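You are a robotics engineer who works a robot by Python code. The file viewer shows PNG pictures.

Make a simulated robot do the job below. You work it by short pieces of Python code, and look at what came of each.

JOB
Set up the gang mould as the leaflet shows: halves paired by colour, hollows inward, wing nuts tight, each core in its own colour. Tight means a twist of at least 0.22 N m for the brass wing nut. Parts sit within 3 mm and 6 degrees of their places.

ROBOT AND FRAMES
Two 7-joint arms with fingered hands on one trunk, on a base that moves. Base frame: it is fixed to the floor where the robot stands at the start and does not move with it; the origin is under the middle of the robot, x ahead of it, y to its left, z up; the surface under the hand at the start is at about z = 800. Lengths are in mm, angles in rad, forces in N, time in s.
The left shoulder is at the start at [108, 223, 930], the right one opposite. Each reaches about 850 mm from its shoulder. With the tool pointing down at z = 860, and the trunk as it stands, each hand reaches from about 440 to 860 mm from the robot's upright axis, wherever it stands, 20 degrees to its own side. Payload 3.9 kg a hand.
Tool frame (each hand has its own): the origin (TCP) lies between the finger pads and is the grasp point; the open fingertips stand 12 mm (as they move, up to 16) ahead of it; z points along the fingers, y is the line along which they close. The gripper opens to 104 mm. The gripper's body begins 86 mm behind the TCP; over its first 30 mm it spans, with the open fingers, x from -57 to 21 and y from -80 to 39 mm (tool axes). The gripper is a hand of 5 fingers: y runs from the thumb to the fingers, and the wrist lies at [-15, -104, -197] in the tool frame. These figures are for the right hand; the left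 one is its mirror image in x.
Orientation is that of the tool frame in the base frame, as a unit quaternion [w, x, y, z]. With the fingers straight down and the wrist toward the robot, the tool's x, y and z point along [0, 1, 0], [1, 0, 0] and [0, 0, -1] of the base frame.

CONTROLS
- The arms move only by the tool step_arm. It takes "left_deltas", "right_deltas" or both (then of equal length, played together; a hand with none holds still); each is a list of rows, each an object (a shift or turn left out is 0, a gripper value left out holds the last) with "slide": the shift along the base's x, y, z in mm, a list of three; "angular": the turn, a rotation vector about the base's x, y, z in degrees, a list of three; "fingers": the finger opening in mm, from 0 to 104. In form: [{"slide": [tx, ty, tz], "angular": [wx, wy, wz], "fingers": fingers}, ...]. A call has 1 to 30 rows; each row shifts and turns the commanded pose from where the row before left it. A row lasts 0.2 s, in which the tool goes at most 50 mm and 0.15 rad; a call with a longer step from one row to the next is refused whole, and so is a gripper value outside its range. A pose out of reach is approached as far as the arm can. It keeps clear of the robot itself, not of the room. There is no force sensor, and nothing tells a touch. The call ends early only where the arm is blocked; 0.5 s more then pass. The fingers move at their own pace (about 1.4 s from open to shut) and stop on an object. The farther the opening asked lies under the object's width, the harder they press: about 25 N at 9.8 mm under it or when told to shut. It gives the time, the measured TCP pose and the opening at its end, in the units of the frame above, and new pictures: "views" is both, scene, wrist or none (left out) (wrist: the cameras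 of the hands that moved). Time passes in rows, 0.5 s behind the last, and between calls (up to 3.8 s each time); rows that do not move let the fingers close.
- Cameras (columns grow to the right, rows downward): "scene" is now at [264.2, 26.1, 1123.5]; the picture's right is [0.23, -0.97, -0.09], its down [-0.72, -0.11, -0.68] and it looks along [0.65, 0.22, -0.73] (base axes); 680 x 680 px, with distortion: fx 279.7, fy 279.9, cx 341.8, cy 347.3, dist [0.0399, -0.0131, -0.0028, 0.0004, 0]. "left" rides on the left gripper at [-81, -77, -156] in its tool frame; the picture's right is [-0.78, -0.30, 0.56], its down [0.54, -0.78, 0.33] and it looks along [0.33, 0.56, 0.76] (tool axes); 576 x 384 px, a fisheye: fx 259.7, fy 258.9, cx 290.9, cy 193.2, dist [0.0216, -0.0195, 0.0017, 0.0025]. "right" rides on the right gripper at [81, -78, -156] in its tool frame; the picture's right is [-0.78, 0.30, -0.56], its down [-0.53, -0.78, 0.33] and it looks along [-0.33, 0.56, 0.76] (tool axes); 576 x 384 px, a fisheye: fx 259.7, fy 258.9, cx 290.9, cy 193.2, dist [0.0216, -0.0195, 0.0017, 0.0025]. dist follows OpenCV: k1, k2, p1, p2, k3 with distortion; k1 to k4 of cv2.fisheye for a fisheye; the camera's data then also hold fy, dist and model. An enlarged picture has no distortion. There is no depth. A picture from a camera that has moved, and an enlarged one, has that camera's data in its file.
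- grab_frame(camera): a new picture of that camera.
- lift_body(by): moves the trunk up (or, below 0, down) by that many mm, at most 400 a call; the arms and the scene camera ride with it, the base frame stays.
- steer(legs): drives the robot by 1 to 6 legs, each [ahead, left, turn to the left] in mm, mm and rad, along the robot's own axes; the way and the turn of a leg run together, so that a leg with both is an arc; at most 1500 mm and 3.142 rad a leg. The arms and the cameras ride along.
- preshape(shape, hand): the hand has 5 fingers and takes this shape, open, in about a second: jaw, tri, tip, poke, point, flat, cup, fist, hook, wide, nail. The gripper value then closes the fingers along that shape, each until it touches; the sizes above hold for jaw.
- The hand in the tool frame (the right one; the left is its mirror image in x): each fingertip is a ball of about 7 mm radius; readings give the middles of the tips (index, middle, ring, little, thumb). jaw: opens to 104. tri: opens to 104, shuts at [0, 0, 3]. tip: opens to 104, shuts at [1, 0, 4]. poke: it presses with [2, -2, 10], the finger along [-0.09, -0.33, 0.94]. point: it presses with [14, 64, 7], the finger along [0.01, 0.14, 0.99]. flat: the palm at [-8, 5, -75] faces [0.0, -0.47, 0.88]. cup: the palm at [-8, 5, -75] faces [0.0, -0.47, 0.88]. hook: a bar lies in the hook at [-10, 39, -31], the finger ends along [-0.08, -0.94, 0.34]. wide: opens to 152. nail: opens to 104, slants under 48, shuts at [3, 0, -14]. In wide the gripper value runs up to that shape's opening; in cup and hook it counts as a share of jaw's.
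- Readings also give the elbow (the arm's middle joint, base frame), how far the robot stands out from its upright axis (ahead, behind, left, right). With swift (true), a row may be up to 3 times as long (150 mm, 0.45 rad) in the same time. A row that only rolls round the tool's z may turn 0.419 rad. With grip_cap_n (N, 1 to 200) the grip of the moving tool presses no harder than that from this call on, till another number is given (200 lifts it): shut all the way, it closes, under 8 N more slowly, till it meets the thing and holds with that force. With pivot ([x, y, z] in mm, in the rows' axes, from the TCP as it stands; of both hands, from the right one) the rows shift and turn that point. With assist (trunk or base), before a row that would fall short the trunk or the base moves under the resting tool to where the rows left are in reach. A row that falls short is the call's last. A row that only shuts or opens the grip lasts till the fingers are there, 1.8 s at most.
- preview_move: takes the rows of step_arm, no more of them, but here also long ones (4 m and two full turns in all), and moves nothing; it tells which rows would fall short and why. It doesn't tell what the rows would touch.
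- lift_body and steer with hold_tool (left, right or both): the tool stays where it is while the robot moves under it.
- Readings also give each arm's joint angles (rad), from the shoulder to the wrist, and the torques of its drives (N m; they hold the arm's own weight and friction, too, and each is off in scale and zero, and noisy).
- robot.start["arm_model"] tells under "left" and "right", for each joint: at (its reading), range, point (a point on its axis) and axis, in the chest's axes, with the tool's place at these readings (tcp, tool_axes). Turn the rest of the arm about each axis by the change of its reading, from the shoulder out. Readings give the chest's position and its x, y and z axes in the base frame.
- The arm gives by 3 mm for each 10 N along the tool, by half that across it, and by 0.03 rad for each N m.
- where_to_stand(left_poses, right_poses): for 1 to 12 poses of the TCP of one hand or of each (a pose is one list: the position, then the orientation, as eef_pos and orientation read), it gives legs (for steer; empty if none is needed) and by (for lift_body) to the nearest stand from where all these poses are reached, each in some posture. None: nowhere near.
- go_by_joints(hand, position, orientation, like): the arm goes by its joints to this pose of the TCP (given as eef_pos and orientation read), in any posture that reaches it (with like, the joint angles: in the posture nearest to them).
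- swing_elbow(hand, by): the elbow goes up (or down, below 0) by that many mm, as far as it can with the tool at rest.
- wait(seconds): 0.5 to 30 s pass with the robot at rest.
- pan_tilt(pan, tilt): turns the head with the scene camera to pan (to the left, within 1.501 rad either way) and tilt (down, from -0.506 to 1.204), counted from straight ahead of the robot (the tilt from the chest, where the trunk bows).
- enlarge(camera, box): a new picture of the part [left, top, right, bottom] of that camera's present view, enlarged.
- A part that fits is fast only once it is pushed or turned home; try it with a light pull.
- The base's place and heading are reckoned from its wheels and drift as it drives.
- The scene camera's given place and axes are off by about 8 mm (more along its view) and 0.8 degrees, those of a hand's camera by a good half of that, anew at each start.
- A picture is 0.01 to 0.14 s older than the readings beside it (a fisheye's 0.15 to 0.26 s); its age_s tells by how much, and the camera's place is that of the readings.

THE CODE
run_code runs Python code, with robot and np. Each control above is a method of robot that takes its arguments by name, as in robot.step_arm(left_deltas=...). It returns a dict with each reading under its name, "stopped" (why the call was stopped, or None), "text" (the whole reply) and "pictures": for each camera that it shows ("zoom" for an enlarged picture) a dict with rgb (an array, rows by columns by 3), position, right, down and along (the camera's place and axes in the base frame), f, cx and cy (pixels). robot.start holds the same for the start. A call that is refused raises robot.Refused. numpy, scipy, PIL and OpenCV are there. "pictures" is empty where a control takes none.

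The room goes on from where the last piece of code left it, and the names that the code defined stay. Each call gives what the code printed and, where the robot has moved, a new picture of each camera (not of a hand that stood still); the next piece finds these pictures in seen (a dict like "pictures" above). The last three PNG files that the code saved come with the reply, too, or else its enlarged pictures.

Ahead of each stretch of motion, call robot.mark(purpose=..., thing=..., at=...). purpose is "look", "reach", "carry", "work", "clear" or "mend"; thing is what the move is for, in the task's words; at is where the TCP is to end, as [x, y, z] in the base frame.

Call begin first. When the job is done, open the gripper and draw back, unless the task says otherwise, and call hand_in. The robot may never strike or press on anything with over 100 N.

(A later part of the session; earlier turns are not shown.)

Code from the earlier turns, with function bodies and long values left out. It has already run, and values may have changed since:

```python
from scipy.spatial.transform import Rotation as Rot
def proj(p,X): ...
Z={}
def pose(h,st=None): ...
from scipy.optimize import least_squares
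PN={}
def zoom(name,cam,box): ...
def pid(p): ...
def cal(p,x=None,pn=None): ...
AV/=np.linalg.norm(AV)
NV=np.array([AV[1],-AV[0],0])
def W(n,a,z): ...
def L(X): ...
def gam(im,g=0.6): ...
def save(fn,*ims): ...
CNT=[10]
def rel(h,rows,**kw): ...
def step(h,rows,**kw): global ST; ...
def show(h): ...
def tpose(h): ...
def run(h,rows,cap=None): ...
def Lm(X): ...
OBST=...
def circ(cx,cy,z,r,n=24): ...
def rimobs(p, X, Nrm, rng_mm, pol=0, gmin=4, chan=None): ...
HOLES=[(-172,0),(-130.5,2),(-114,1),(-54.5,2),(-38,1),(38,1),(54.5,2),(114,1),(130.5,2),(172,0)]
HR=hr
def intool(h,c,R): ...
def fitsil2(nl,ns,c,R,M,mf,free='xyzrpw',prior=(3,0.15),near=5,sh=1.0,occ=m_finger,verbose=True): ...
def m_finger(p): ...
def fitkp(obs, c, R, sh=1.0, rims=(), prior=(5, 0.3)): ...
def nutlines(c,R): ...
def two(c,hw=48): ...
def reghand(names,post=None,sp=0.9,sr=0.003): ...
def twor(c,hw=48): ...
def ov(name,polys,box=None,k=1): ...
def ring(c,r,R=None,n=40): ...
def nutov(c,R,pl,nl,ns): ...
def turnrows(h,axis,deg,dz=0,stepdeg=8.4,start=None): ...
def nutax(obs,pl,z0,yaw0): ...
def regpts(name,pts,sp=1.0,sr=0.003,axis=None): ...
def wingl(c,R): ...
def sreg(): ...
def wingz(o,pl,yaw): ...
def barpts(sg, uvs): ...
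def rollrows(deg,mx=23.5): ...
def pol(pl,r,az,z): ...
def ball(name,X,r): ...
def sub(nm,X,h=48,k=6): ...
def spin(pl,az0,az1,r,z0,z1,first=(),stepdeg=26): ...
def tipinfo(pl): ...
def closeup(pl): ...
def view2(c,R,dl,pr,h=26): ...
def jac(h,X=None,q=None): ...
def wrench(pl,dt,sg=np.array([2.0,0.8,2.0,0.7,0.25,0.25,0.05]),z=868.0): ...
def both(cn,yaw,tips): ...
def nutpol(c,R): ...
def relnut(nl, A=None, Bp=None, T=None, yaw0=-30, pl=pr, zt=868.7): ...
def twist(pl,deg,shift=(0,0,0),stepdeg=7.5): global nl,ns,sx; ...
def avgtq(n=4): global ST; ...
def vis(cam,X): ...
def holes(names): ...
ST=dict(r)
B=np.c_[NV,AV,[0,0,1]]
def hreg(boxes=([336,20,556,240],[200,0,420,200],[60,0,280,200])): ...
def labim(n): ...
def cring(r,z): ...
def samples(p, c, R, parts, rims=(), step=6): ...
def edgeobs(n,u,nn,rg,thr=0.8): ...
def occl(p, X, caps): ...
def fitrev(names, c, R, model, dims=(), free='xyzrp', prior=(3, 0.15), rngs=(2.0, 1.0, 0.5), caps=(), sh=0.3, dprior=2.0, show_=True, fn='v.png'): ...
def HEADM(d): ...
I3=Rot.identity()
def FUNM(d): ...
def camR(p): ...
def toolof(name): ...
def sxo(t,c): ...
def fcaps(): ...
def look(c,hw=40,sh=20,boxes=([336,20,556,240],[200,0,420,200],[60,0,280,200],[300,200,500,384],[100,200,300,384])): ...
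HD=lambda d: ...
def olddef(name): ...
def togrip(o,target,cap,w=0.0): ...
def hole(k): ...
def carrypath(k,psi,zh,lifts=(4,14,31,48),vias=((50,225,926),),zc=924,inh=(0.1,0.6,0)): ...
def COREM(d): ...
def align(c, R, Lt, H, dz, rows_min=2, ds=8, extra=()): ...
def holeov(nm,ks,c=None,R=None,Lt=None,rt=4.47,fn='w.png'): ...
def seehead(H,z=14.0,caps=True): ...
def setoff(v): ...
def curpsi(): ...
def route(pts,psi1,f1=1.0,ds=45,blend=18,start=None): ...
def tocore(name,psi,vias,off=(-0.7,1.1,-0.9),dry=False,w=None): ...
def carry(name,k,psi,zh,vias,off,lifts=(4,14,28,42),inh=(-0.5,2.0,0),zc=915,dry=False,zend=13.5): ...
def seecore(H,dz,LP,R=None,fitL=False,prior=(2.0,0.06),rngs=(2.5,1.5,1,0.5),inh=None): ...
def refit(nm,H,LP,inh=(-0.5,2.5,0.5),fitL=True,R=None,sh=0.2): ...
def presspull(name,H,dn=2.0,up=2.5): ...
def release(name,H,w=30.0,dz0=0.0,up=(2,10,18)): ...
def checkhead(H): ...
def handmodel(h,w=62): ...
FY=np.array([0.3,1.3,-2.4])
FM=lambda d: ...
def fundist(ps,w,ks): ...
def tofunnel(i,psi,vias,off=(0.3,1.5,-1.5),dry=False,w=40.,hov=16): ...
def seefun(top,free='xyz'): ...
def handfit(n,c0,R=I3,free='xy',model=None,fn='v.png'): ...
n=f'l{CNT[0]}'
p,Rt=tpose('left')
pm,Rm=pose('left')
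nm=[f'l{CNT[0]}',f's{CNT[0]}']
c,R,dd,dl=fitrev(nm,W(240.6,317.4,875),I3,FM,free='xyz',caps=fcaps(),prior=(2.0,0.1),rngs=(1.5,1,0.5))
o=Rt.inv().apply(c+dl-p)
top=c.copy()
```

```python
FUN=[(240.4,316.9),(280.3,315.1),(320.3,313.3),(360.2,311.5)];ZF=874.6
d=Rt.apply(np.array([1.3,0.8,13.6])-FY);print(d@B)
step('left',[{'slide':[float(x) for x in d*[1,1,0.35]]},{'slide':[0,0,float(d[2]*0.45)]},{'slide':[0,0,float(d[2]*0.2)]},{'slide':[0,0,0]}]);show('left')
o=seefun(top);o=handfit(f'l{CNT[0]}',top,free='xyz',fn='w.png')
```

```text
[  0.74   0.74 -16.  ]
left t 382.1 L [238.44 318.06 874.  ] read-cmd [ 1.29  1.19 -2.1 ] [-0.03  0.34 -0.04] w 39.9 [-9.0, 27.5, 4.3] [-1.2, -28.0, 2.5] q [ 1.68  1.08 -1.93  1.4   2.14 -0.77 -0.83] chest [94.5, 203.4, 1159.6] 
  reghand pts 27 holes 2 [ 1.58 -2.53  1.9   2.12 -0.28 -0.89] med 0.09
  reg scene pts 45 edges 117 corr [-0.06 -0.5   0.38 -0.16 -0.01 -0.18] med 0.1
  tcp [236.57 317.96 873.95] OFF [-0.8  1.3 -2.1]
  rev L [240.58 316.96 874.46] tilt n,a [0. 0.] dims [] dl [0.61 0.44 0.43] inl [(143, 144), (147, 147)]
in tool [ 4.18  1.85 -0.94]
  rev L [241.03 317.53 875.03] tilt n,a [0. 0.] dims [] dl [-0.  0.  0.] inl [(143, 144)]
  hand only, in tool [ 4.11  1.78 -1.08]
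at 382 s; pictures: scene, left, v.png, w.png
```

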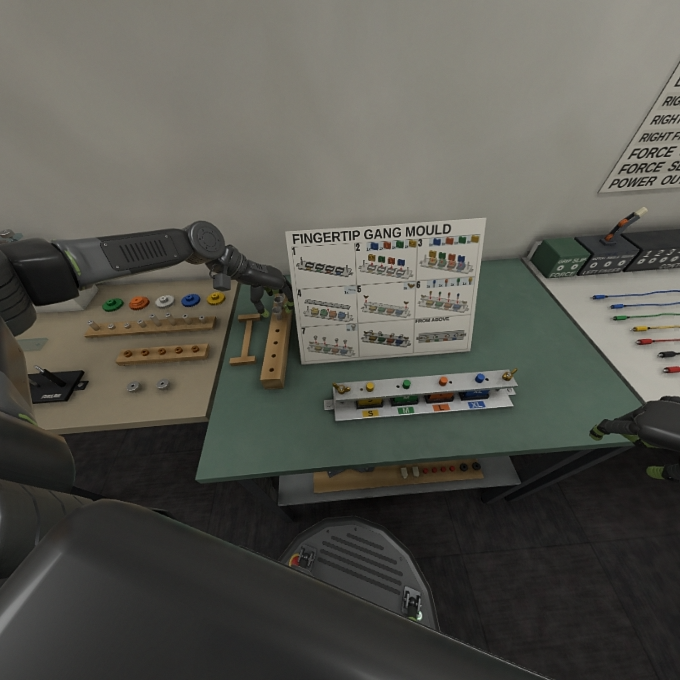

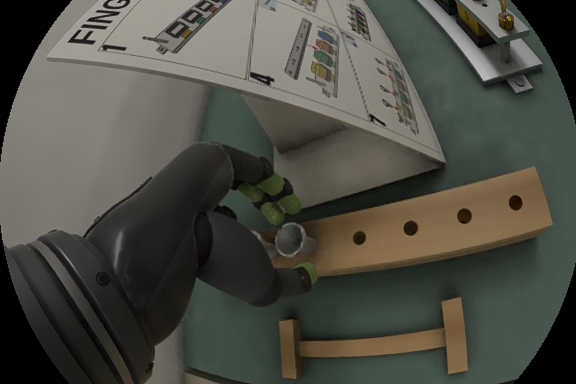

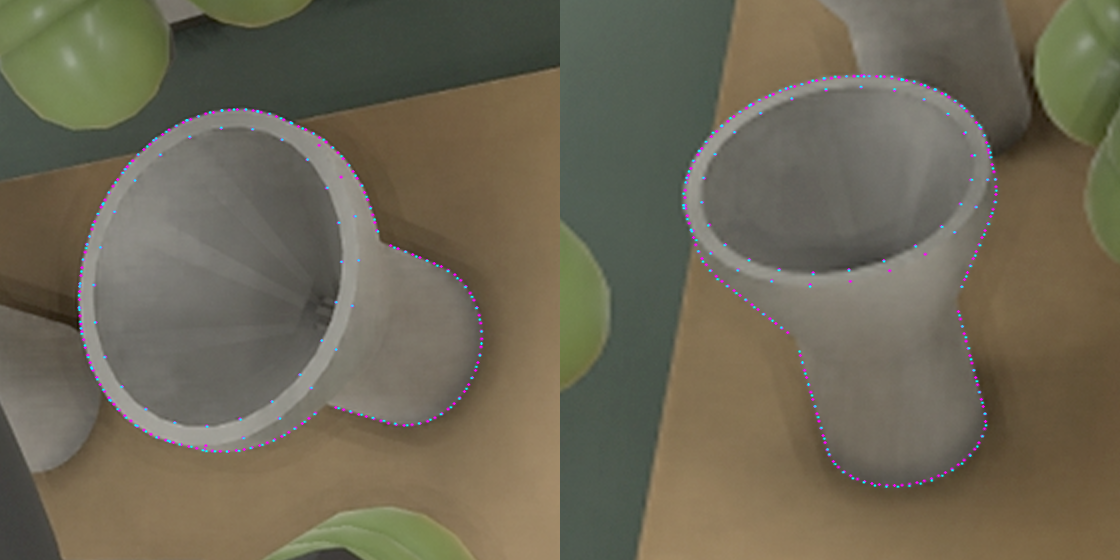

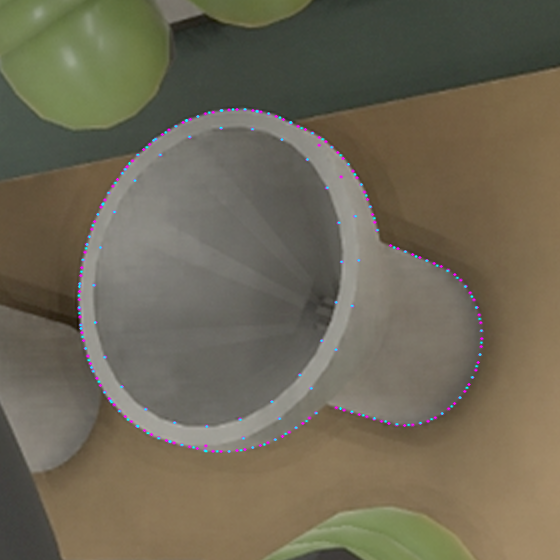

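```python
p,Rt=tpose('left');d=Rt.apply((np.array([4.1,1.8,-1.0])-FY)*[0.8,0.8,1])
step('left',[{'slide':[float(x) for x in d]},{'slide':[0,0,0]},{'fingers':15.5}],grip_cap_n=7);show('left');print(ST['left_fingertips'])
o=seefun(top,free='xyzrp');save('w.png',gam(Z[f'l{CNT[0]}']['rgb'],0.7),gam(Z[f's{CNT[0]}']['rgb'],0.7))
```

```text
left t 384.0 L [242.21 319.24 873.8 ] read-cmd [ 2.13  1.7  -0.89] [-0.03  0.34 -0.04] w 21.7 [-8.8, 15.5, 2.8] [-0.5, -15.0, 2.2] q [ 1.67  1.07 -1.92  1.38  2.15 -0.78 -0.84] chest [94.6, 203.4, 1159.6] 
[[-8.8, 15.5, 2.8], [8.9, 16.6, 3.2], [25.1, -7.2, -58.8], [36.4, -7.5, -66.0], [-0.5, -15.0, 2.2]]
  reghand pts 25 holes 2 [ 0.61 -2.25  1.61  0.89  0.58 -0.65] med 0.08
  reg scene pts 45 edges 117 corr [-0.08 -0.47  0.37 -0.16 -0.01 -0.18] med 0.1
  tcp [241.69 319.94 873.9 ] OFF [ 1.3  2.7 -0.8]
  rev L [242.2  315.94 875.38] tilt n,a [ 2.  -2.1] dims [] dl [0.43 0.11 0.26] inl [(43, 43), (78, 78)]
in tool [-0.31  3.93 -1.75]
at 384 s; pictures: scene, left, v.png, w.png
```

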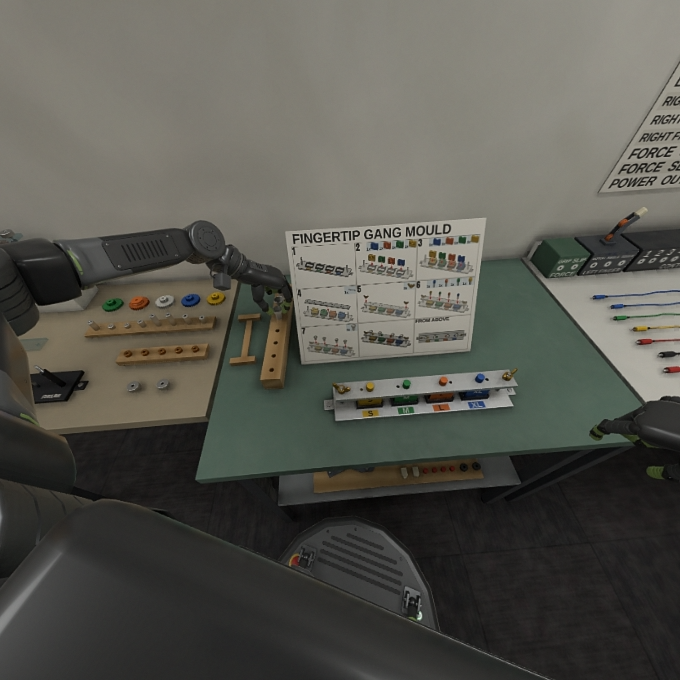

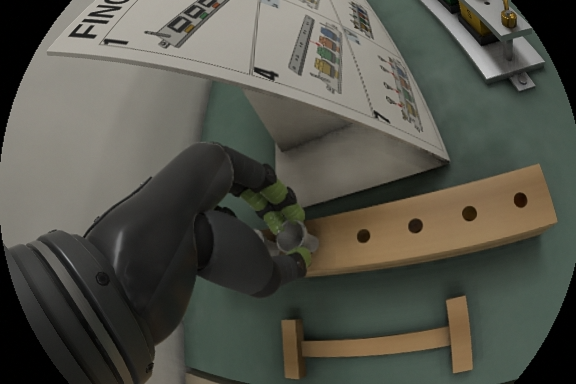

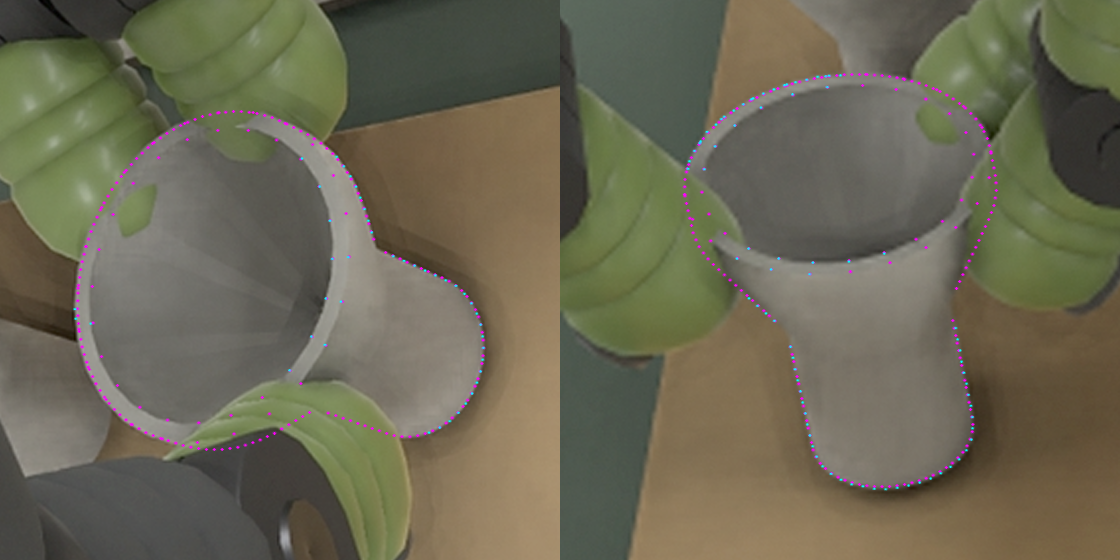

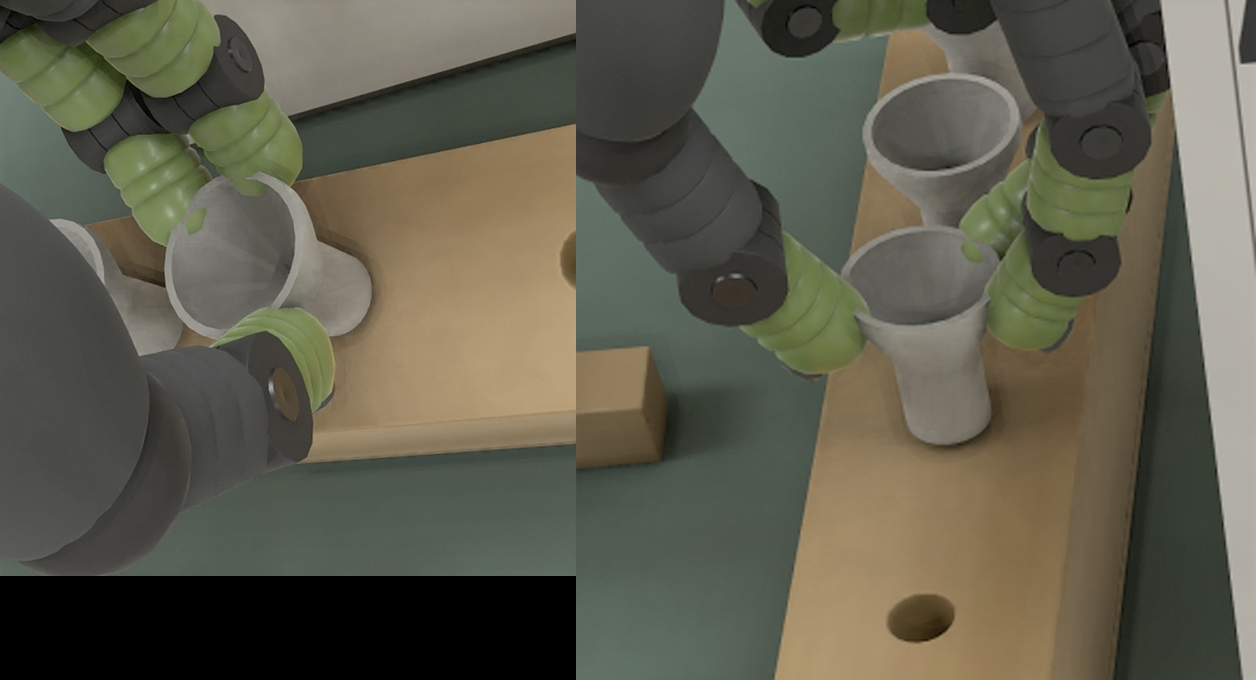

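```python
OBST['fun']=([264,298,840],[375,331,875])
INF=(-0.3,3.8,-1.8)
carry('funnel',6,-115,912,((205,350,912),(115,338,918),(48,195,924),(40,-40,922)),off=(2.0,2.7,-0.3),lifts=(4,13,23,30),inh=INF,zc=921,dry=True)
```

```text
[242. 320. 874.] q [ 1.66  1.07 -1.92  1.37  2.16 -0.77 -0.86] m 0.65 {'fun': 2, 'leaf': 28, 'table': 61}
[242. 320. 878.] q [ 1.67  1.07 -1.92  1.37  2.15 -0.78 -0.85] m 0.65 {'fun': 2, 'leaf': 26, 'table': 65}
[242. 320. 887.] q [ 1.69  1.08 -1.92  1.38  2.15 -0.8  -0.84] m 0.65 {'fun': 5, 'leaf': 23, 'table': 74}
[242. 320. 897.] q [ 1.72  1.08 -1.92  1.39  2.14 -0.82 -0.82] m 0.65 {'fun': 13, 'leaf': 19, 'table': 84}
[242. 320. 904.] q [ 1.73  1.08 -1.92  1.39  2.14 -0.83 -0.81] m 0.65 {'leaf': 17, 'fun': 19, 'table': 91}
[226. 333. 907.] q [ 1.75  1.14 -1.92  1.46  2.13 -0.85 -0.83] m 0.64 {'leaf': 24, 'fun': 31, 'table': 95}
[190. 348. 913.] q [ 1.79  1.25 -1.93  1.6   2.09 -0.87 -0.83] m 0.63 {'leaf': 44, 'fun': 64, 'table': 100}
[149. 343. 916.] q [ 1.82  1.33 -1.95  1.76  2.03 -0.87 -0.78] m 0.62 {'leaf': 52, 'fun': 103, 'table': 103}
[111. 329. 918.] q [ 1.84  1.37 -1.95  1.9   1.97 -0.86 -0.72] m 0.61 {'leaf': 59, 'table': 106, 'guss': 128}
[ 93. 292. 920.] q [ 1.84  1.29 -1.96  1.96  1.93 -0.82 -0.64] m 0.55 {'leaf': 51, 'guss': 100, 'table': 107}
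[ 76. 255. 921.] q [ 1.84  1.2  -1.96  2.    1.89 -0.79 -0.55] m 0.51 {'leaf': 66, 'nutL': 72, 'guss': 83}
[ 58. 217. 923.] q [ 1.84  1.1  -1.96  2.02  1.86 -0.75 -0.47] m 0.49 {'nutL': 44, 'bar': 61, 'leaf': 83}
[ 47. 178. 924.] q [ 1.83  0.98 -1.95  2.    1.85 -0.72 -0.42] m 0.51 {'nutL': 37, 'bar': 55, 'cS': 63}
[ 46. 137. 923.] q [ 1.81  0.84 -1.93  1.92  1.87 -0.71 -0.42] m 0.59 {'nutL': 43, 'cS': 46, 'bar': 54}
[ 44.  95. 923.] q [ 1.78  0.71 -1.9   1.83  1.9  -0.72 -0.45] m 0.67 {'cS': 49, 'bar': 53, 'cM': 58}
[ 43.  54. 922.] q [ 1.75  0.58 -1.86  1.72  1.94 -0.74 -0.49] m 0.7 {'cM': 44, 'bar': 52, 'moulds': 61}
[ 41.  13. 922.] q [ 1.72  0.46 -1.83  1.58  1.99 -0.77 -0.56] m 0.74 {'cM': 49, 'bar': 52, 'cL': 52}
[ 40. -29. 922.] q [ 1.68  0.33 -1.79  1.43  2.03 -0.82 -0.64] m 0.73 {'cL': 41, 'bar': 51, 'moulds': 59}
[  8. -50. 922.] q [ 1.69  0.26 -1.79  1.44  2.02 -0.81 -0.61] m 0.66 {'cL': 39, 'bar': 51, 'cXL': 53}
[  1. -52. 910.] q [ 1.67  0.25 -1.8   1.45  2.01 -0.79 -0.61] m 0.65 {'cL': 27, 'bar': 39, 'cXL': 43}
at 384 s; pictures: none, as the robot has not moved
```

```python
H=hole(6)
carry('funnel',6,-115,912,((205,350,912),(115,338,918),(48,195,924),(40,-35,922)),off=(2.0,2.7,-0.3),lifts=(4,13,23,30),inh=INF,zc=921,zend=30)
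nm=look(H+[0,0,26],62,30)
p,Rt=tpose('left');c,R,dd,dl=fitrev(nm,p+Rt.apply(INF),I3,FM,caps=fcaps(),prior=(2.0,0.1),rngs=(2.5,1.5,1,0.5));print('in tool',Rt.inv().apply(c+dl-p))
save('w.png',gam(Z[nm[0]]['rgb'],0.7),gam(Z[nm[1]]['rgb'],0.7))
```

```text
left t 389.1 L [  0.84 -52.8  909.1 ] read-cmd [ 1.48  1.64 -1.4 ] [0.   0.33 0.23] w 17.6 [-7.7, 14.6, 4.9] [-0.8, -14.5, 2.0] q [ 1.68  0.26 -1.81  1.47  2.   -0.78 -0.6 ] chest [94.9, 202.6, 1158.9] 
  reghand pts 4 holes 2 [ 1.04  0.47 -0.93  0.6  -0.28  1.14] med 0.07
  reg scene pts 23 edges 148 corr [ 0.03 -0.35  0.57 -0.15 -0.03 -0.08] med 0.12
  tcp [  0.11 -53.36 907.96] OFF [ 0.5  1.3 -2.5]
  rev L [ -3.64 -55.96 910.5 ] tilt n,a [-3.9 -4.6] dims [] dl [0.05 0.17 0.01] inl [(35, 42), (38, 56)]
in tool [-2.4   3.77 -2.53]
at 389 s; pictures: scene, left, v.png, w.png
```

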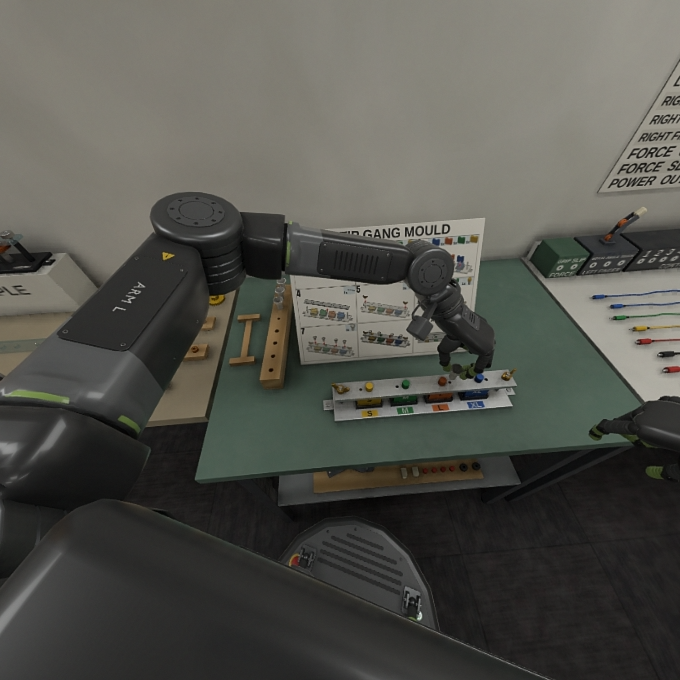

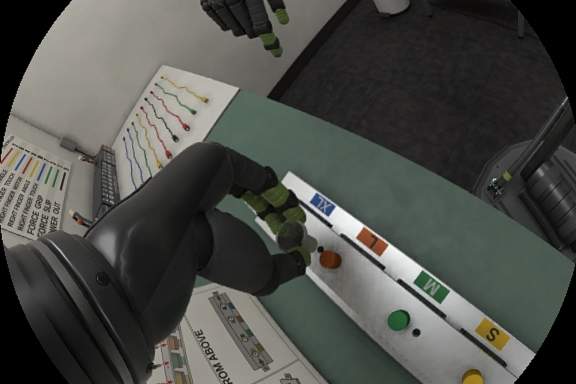

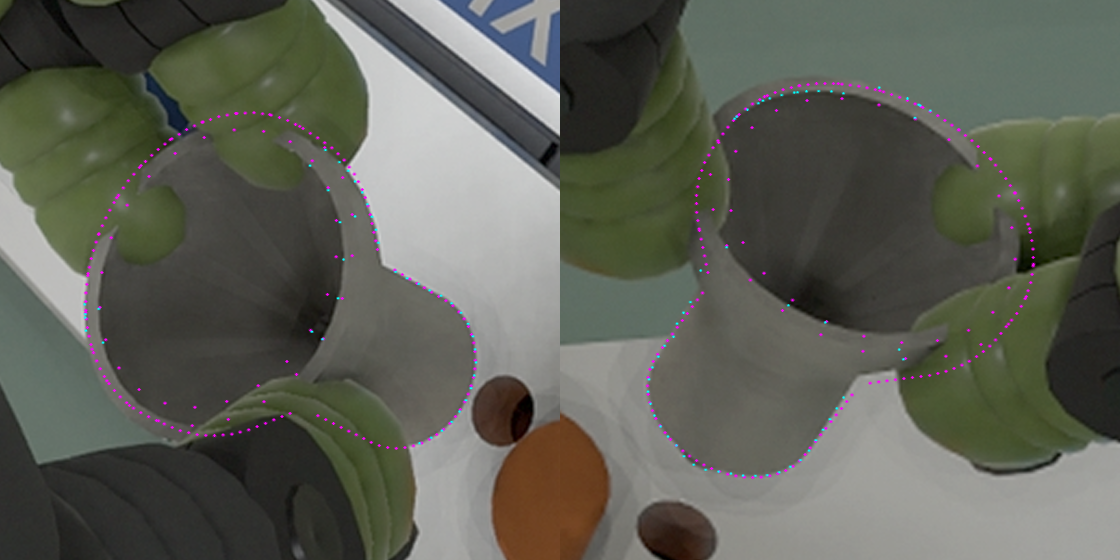

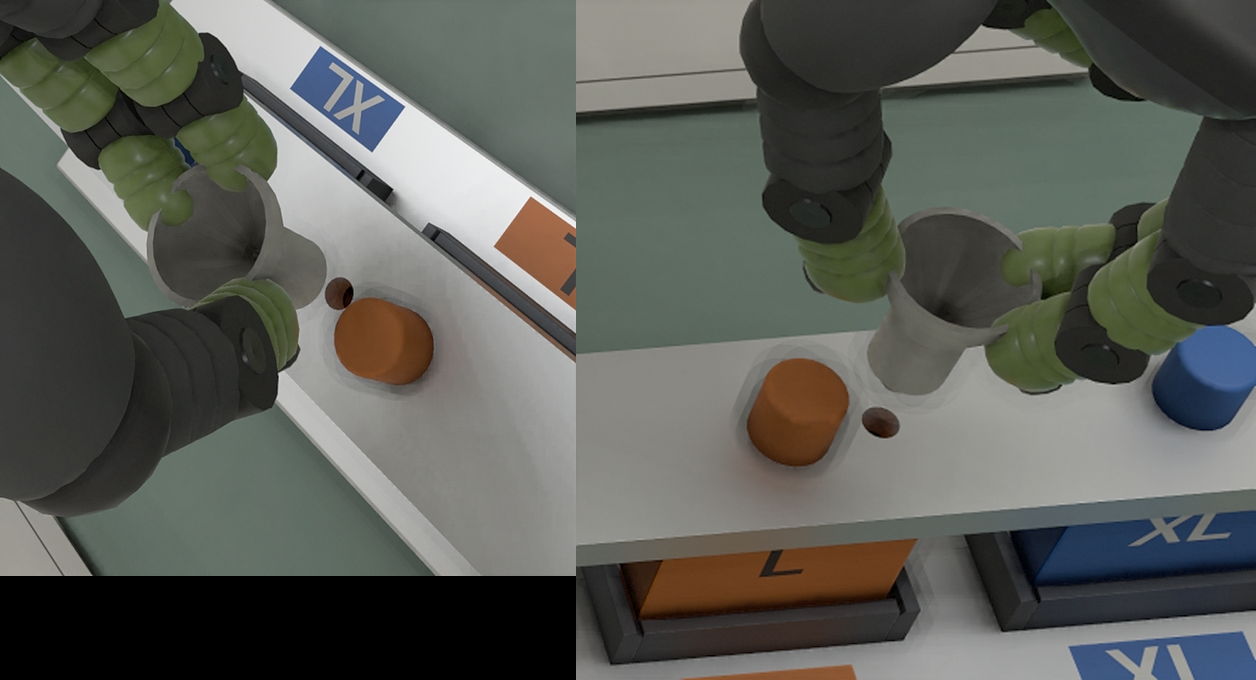

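```python
import io,contextlib
def multifit(nm,c0,R0=I3,model=None,N=14,sp=1.3,sr=0.05,fn='v.png',seed=0,caps=None):
    best=None;rg=np.random.default_rng(seed);model=model or FM;caps=fcaps() if caps is None else caps
    for i in range(N):
        cs,Rs=(c0,R0) if i==0 else ((best[1] if i>N//2 else c0)+rg.normal(0,sp,3),Rot.from_rotvec(np.r_[rg.normal(0,sr,2),0])*(best[2] if i>N//2 else R0))
        s=io.StringIO()
        with contextlib.redirect_stdout(s):
            c,R_,dd,dl=fitrev(nm,cs,Rs,model,caps=caps,prior=(3.0,0.15),rngs=(1.5,1,0.5),show_=False,sh=0.25)
        k=sum(a for a,b in eval(s.getvalue().split('inl')[1]))
        if best is None or k>best[0]:best=(k,c,R_)
    c,R_,dd,dl=fitrev(nm,best[1],best[2],model,caps=caps,prior=(3.0,0.15),rngs=(1,0.5),fn=fn,sh=0.25)
    p,Rt=tpose('left');print('  in tool',Rt.inv().apply(c+dl-p).round(2),'axis in tool',np.degrees(Rt.inv().apply(R_.apply([0,0,-1]))[:2]).round(1));return c,R_
c,R=multifit(nm,c,R)
zoom('ic','scene',[341,324,359,342]);zoom('ic2','scene',[306,330,330,354])
save('w.png',gam(Z['ic']['rgb'],0.7),gam(Z['ic2']['rgb'],0.7))
```

```text
rev L [ -3.68 -53.99 911.98] tilt n,a [-2.6 -1.7] dims [] dl [0.33 0.18 0.02] inl [(51, 53), (71, 74)]
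  in tool [-3.02  1.83 -4.02] axis in tool [ 1.8 -2.8]
at 389 s; pictures: v.png, w.png
```

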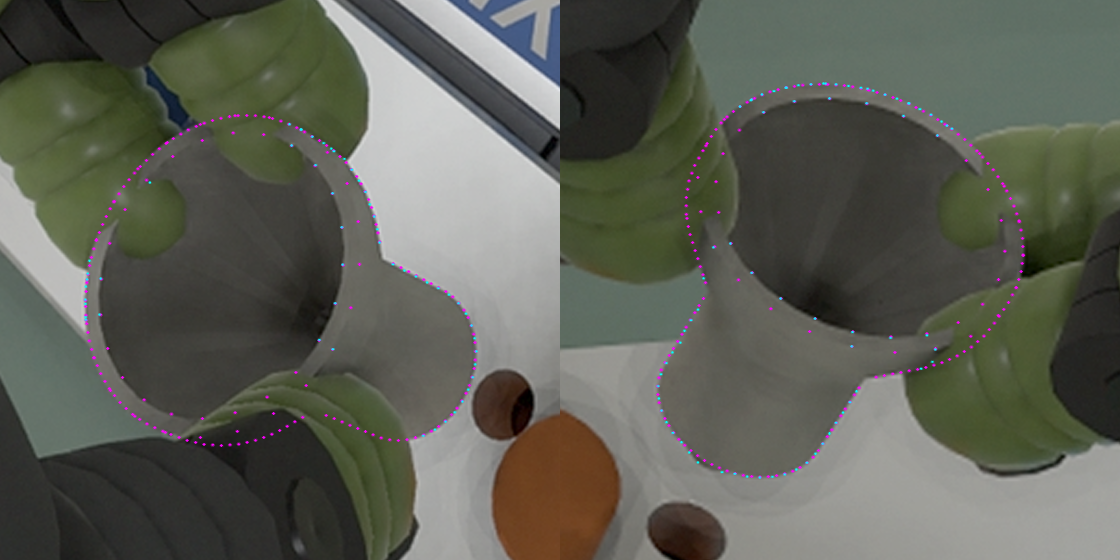

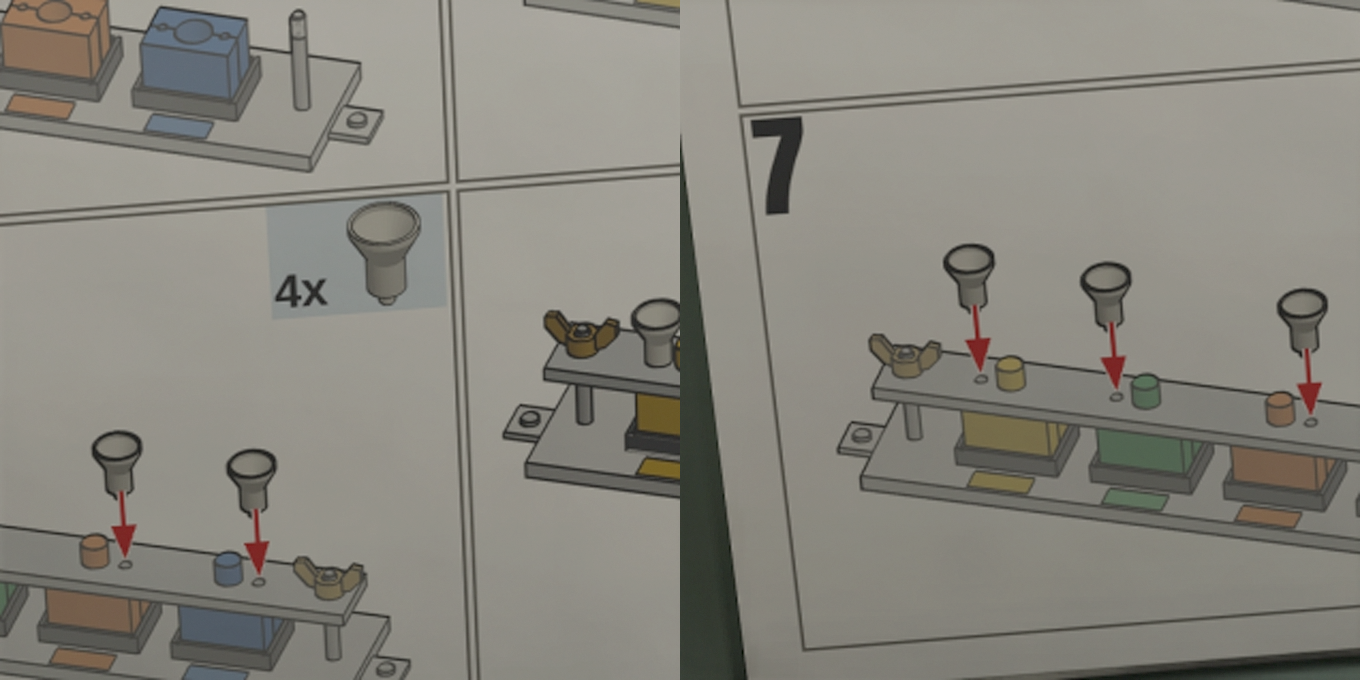

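```python
LT=36.5
def ftip(c,R,H):
    t=(c-R.apply([0,0,LT])-H)@B;print('  tip-hole',t.round(2),'rim-hole',((c-H)@B).round(2));return t
p,Rt=tpose('left');inh=Rt.inv().apply(c-p)
run('left',align(c,R,LT,H,6.5,ds=5)+[{'slide':[0,0,0]}])
nm=look(H+[0,0,20],56,28);p,Rt=tpose('left')
c,R=multifit(nm,p+Rt.apply(inh));ftip(c,R,H);holeov(nm,[6])
```

```text
tip off [-1.78  2.33 10.82] tilt 3.1
left t 390.2 L [  1.98 -53.64 898.6 ] read-cmd [-0.51  2.51 -0.95] [0.16 0.26 0.08] w 17.8 [-7.7, 14.6, 4.9] [-0.2, -13.4, 2.2] q [ 1.62  0.26 -1.78  1.42  2.04 -0.78 -0.66] chest [94.9, 202.6, 1158.9] 
  reghand pts 3 holes 1 [-0.39 -0.96  0.41 -0.31  0.16 -0.09] med 0.05
  reg scene pts 22 edges 147 corr [ 0.04 -0.4   0.37 -0.1  -0.02  0.03] med 0.18
  tcp [  2.47 -53.76 898.86] OFF [-0.4  2.3 -0.7]
  rev L [  0.7  -57.13 900.94] tilt n,a [ 0.9 -1. ] dims [] dl [ 0.22  0.09 -0.02] inl [(37, 37), (66, 70)]
  in tool [-0.12  3.68 -1.89] axis in tool [ 0.5 -3.1]
  tip-hole [ 0.41 -1.23  6.25] rim-hole [ 0.96 -1.86 42.74]
at 390 s; pictures: scene, left, v.png, w.png
```

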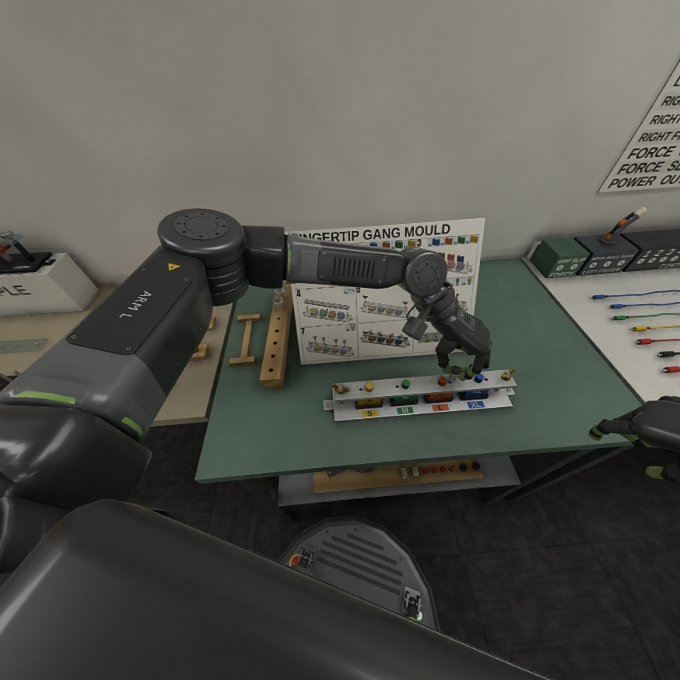

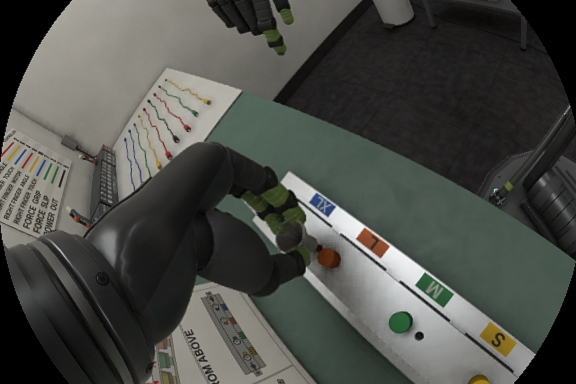

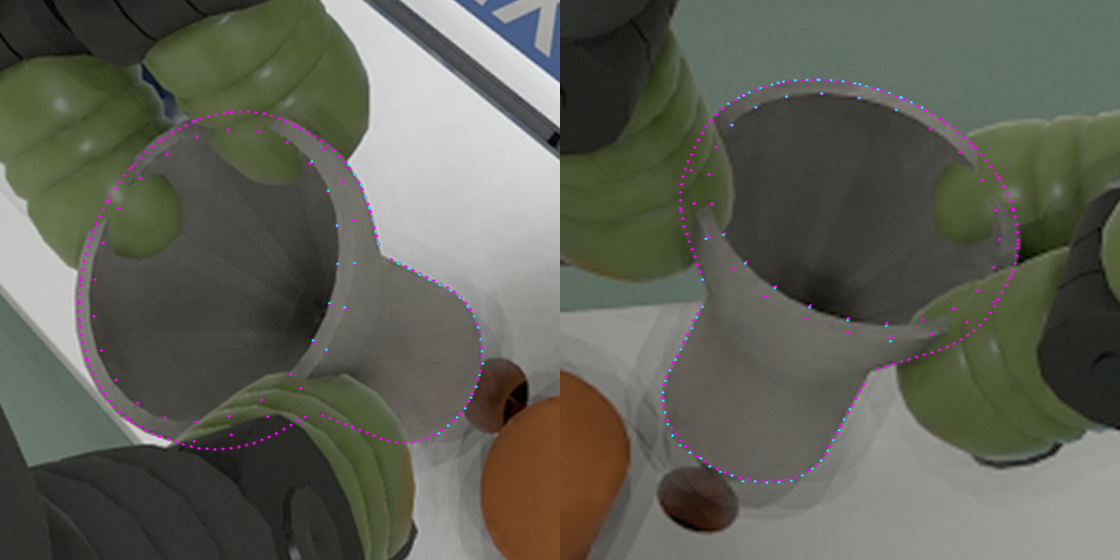

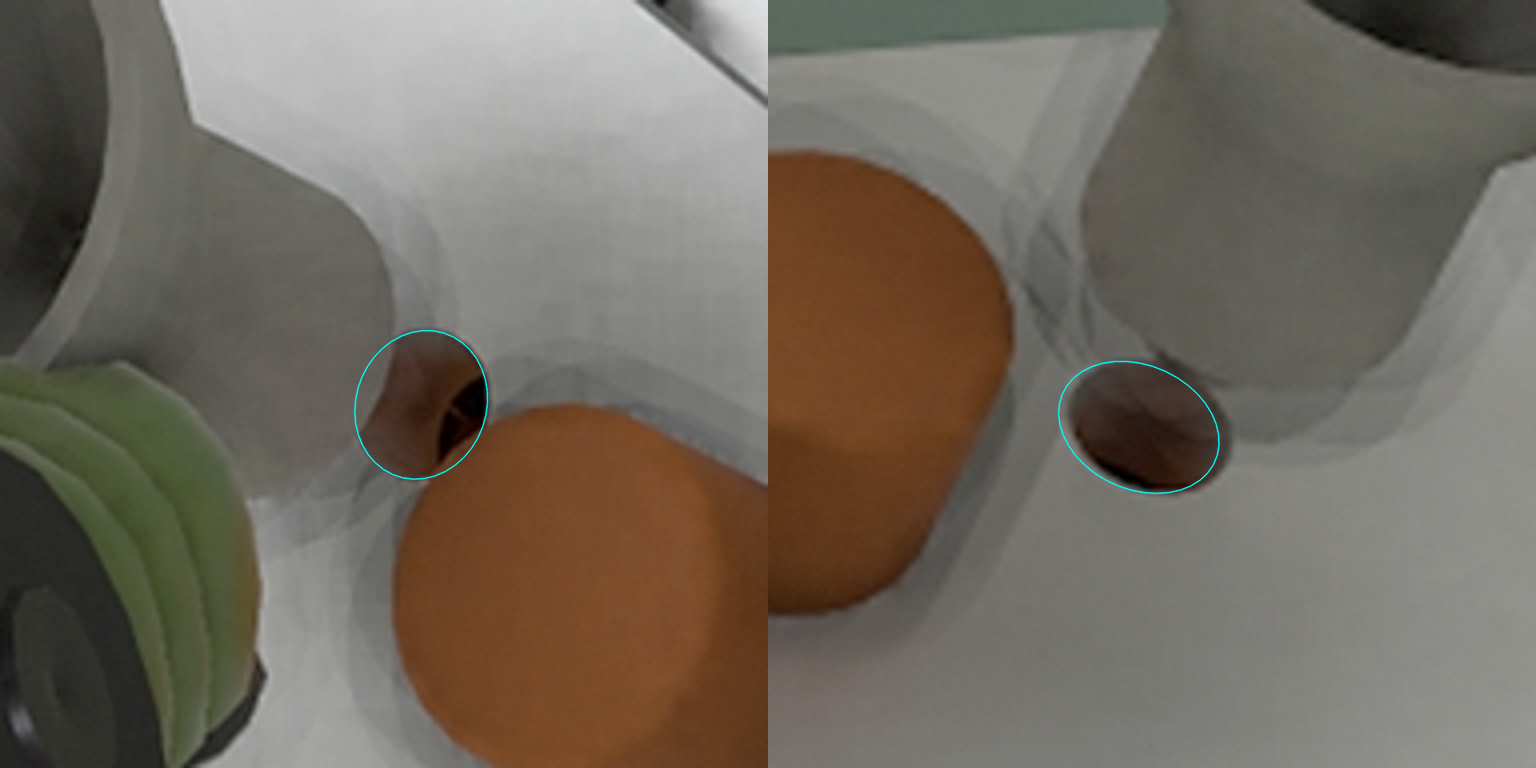

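```python
def reghole(n,k,verbose=True):
    pd=pid(Z[n]);base=np.array(PN[pd],float).copy();C=hole(k);r=HR[HOLES[k][1]];l,nr=circ(0,0,0,r,48);x=np.zeros(3)
    for rg_ in (1.3,0.7,0.4):
        p=cal(n,pn=base+np.r_[0,0,0,x]);idx,u,nn_=rimobs(p,C+l,nr,rg_,pol=1)
        if len(idx)<10:print('  hole not seen',n);return
        f=lambda y:np.r_[((proj(cal(n,pn=base+np.r_[0,0,0,y]),C+l[idx])-u)*nn_).sum(1)/0.4,y/2.0]
        s=least_squares(f,x,loss='cauchy',f_scale=1.0);x=s.x
    PN[pd]=base+np.r_[0,0,0,x]
    if verbose:print('  reghole',n,(x@B).round(2),'n',len(idx),'inl',(np.abs(s.fun[:-3])<1.2).sum())
def fcaps2():
    p,Rt=tpose('left');t=np.array(ST['left_fingertips']);out=[];f=lambda v:p+Rt.apply(v)
    for k in (0,1):
        a=t[k];b=a+[0,8.5,-16];c_=a+[0,16,-43];out+=[(f(a),f(b),8.0),(f(b),f(c_),10)]
    a=t[4];b=a+[0,-9,-17];c_=a+[2,-16,-52];out+=[(f(a),f(b),8.5),(f(b),f(c_),11)]
    return out
for n in nm:reghole(n,6)
c,R=multifit(nm,c,R,caps=fcaps2());ftip(c,R,H);holeov(nm,[6])
for n in nm[:1]:
    c1,R1=multifit([n],c,R,caps=fcaps2(),fn='x.png',N=6);ftip(c1,R1,H)
```

```text
reghole l130 [0.05 0.29 1.04] n 44 inl 29
  reghole s130 [1.61 0.92 6.  ] n 48 inl 44
  rev L [  0.55 -56.63 900.62] tilt n,a [ 0.6 -1. ] dims [] dl [ 0.33 -0.31  0.45] inl [(56, 56), (78, 79)]
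  in tool [-0.16  3.58 -2.04] axis in tool [ 0.7 -3.2]
  tip-hole [ 0.44 -0.72  5.92] rim-hole [ 0.8  -1.37 42.41]
  rev L [  0.73 -56.44 901.87] tilt n,a [ 0.5 -1.1] dims [] dl [0. 0. 0.] inl [(67, 69)]
  in tool [-0.55  3.29 -2.84] axis in tool [ 0.8 -3.4]
  tip-hole [ 0.67 -0.45  7.17] rim-hole [ 0.98 -1.17 43.66]
at 390 s; pictures: v.png, w.png, x.png
```

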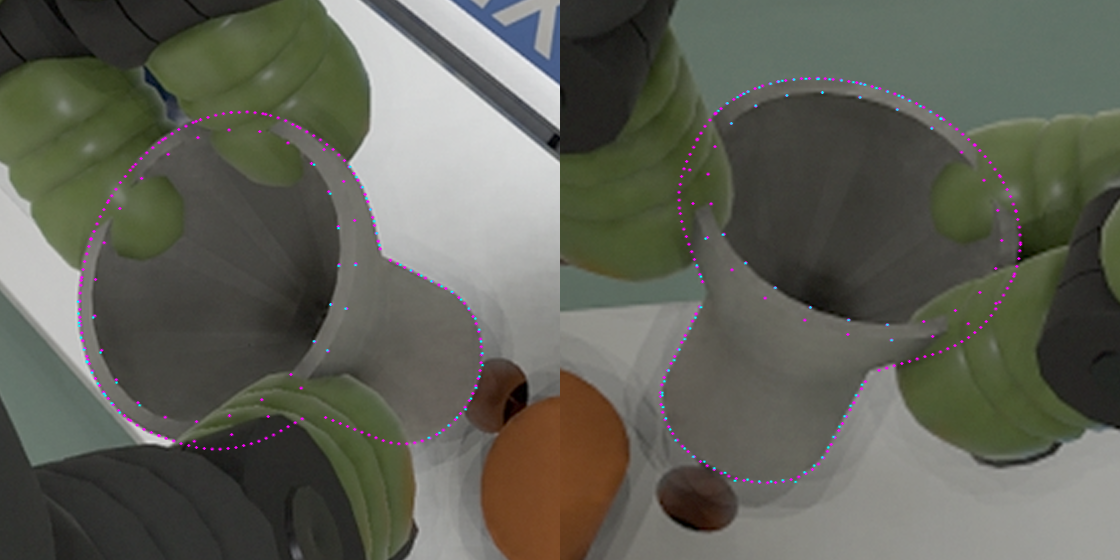

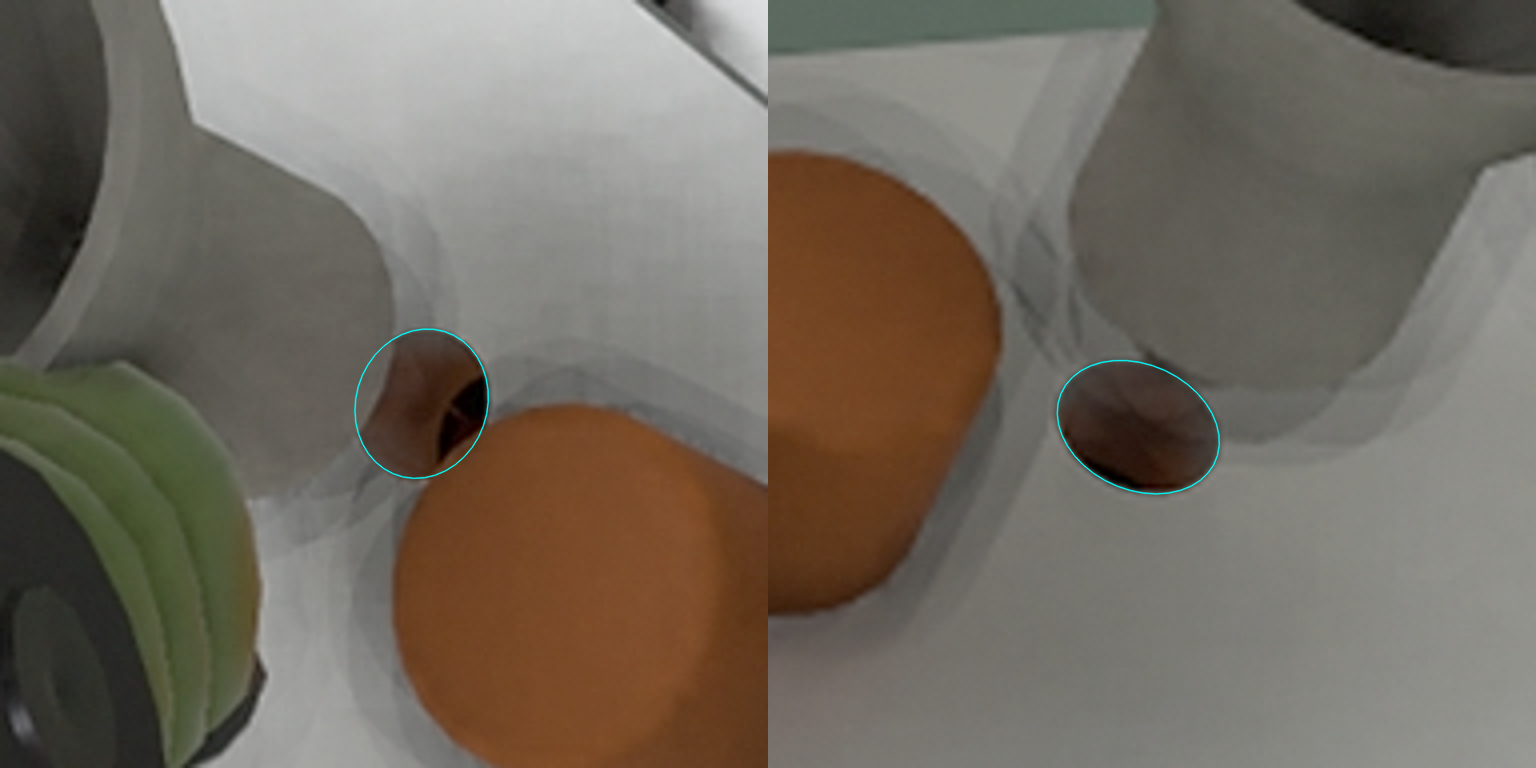

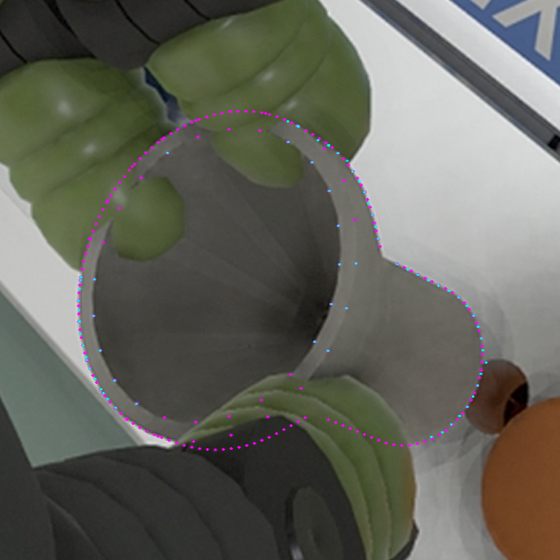

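```python
def reghole(n,k,verbose=True):
    pd=pid(Z[n]);base=np.array(PN[pd],float).copy();C=hole(k);r=HR[HOLES[k][1]];l,nr=circ(0,0,0,r,48);x=np.zeros(2)
    J=np.array([(proj(cal(n,pn=base+np.r_[0,0,0,e]),C)[0]-proj(cal(n,pn=base),C)[0]) for e in np.eye(3)]).T;V=np.linalg.svd(J)[2][:2]
    for rg_ in (1.0,0.6,0.4):
        p=cal(n,pn=base+np.r_[0,0,0,x@V]);idx,u,nn_=rimobs(p,C+l,nr,rg_,pol=1)
        if len(idx)<10:print('  hole not seen',n);return
        f=lambda y:np.r_[((proj(cal(n,pn=base+np.r_[0,0,0,y@V]),C+l[idx])-u)*nn_).sum(1)/0.4,y/0.3]
        s=least_squares(f,x,loss='cauchy',f_scale=1.0);x=s.x
    PN[pd]=base+np.r_[0,0,0,x@V]
    if verbose:print('  reghole',n,x.round(2),'n',len(idx),'inl',(np.abs(s.fun[:-2])<1.5).sum())
def funlook(k,inh,R0=I3,reg=True,z=18):
    H=hole(k);nm=look(H+[0,0,z],56,28);p,Rt=tpose('left')
    if reg:
        for n in nm:reghole(n,k)
    c,R=multifit(nm,p+Rt.apply(inh),R0,caps=fcaps2());t=ftip(c,R,H);holeov(nm,[k]);return nm,c,R,t
inh=np.array([-0.3,3.4,-2.4])
rel('left',[(-0.45,0.6,-1.5),(0,0,-2.7),(0,0,0)])
nm,c,R,t=funlook(6,inh,R)
```

```text
left t 391.0 L [  2.79 -53.62 893.6 ] read-cmd [ 0.64  1.74 -1.75] [0.16 0.26 0.08] w 17.7 [-7.7, 14.6, 4.9] [-0.2, -13.4, 2.2] q [ 1.61  0.26 -1.78  1.42  2.03 -0.78 -0.67] chest [94.9, 202.5, 1158.9] 
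  reghand pts 2 holes 1 [ 0.59  0.56 -0.26  1.58 -0.81 -2.89] med 0.07
  reg scene pts 22 edges 145 corr [-0.03 -0.47  0.36 -0.11 -0.02  0.05] med 0.18
  tcp [  0.93 -51.16 895.17] OFF [-1.5  4.3 -0.2]
  reghole l131 [-0.55  0.09] n 20 inl 10
  reghole s131 [-0.42 -0.1 ] n 25 inl 21
  rev L [  0.03 -55.39 896.81] tilt n,a [ 0.7 -0.7] dims [] dl [0.52 0.24 0.1 ] inl [(51, 54), (77, 78)]
  in tool [ 1.21  3.81 -1.6 ] axis in tool [ 0.8 -2.9]
  tip-hole [-0.2   0.32  2.11] rim-hole [ 0.28 -0.13 38.6 ]
at 391 s; pictures: scene, left, v.png, w.png
```

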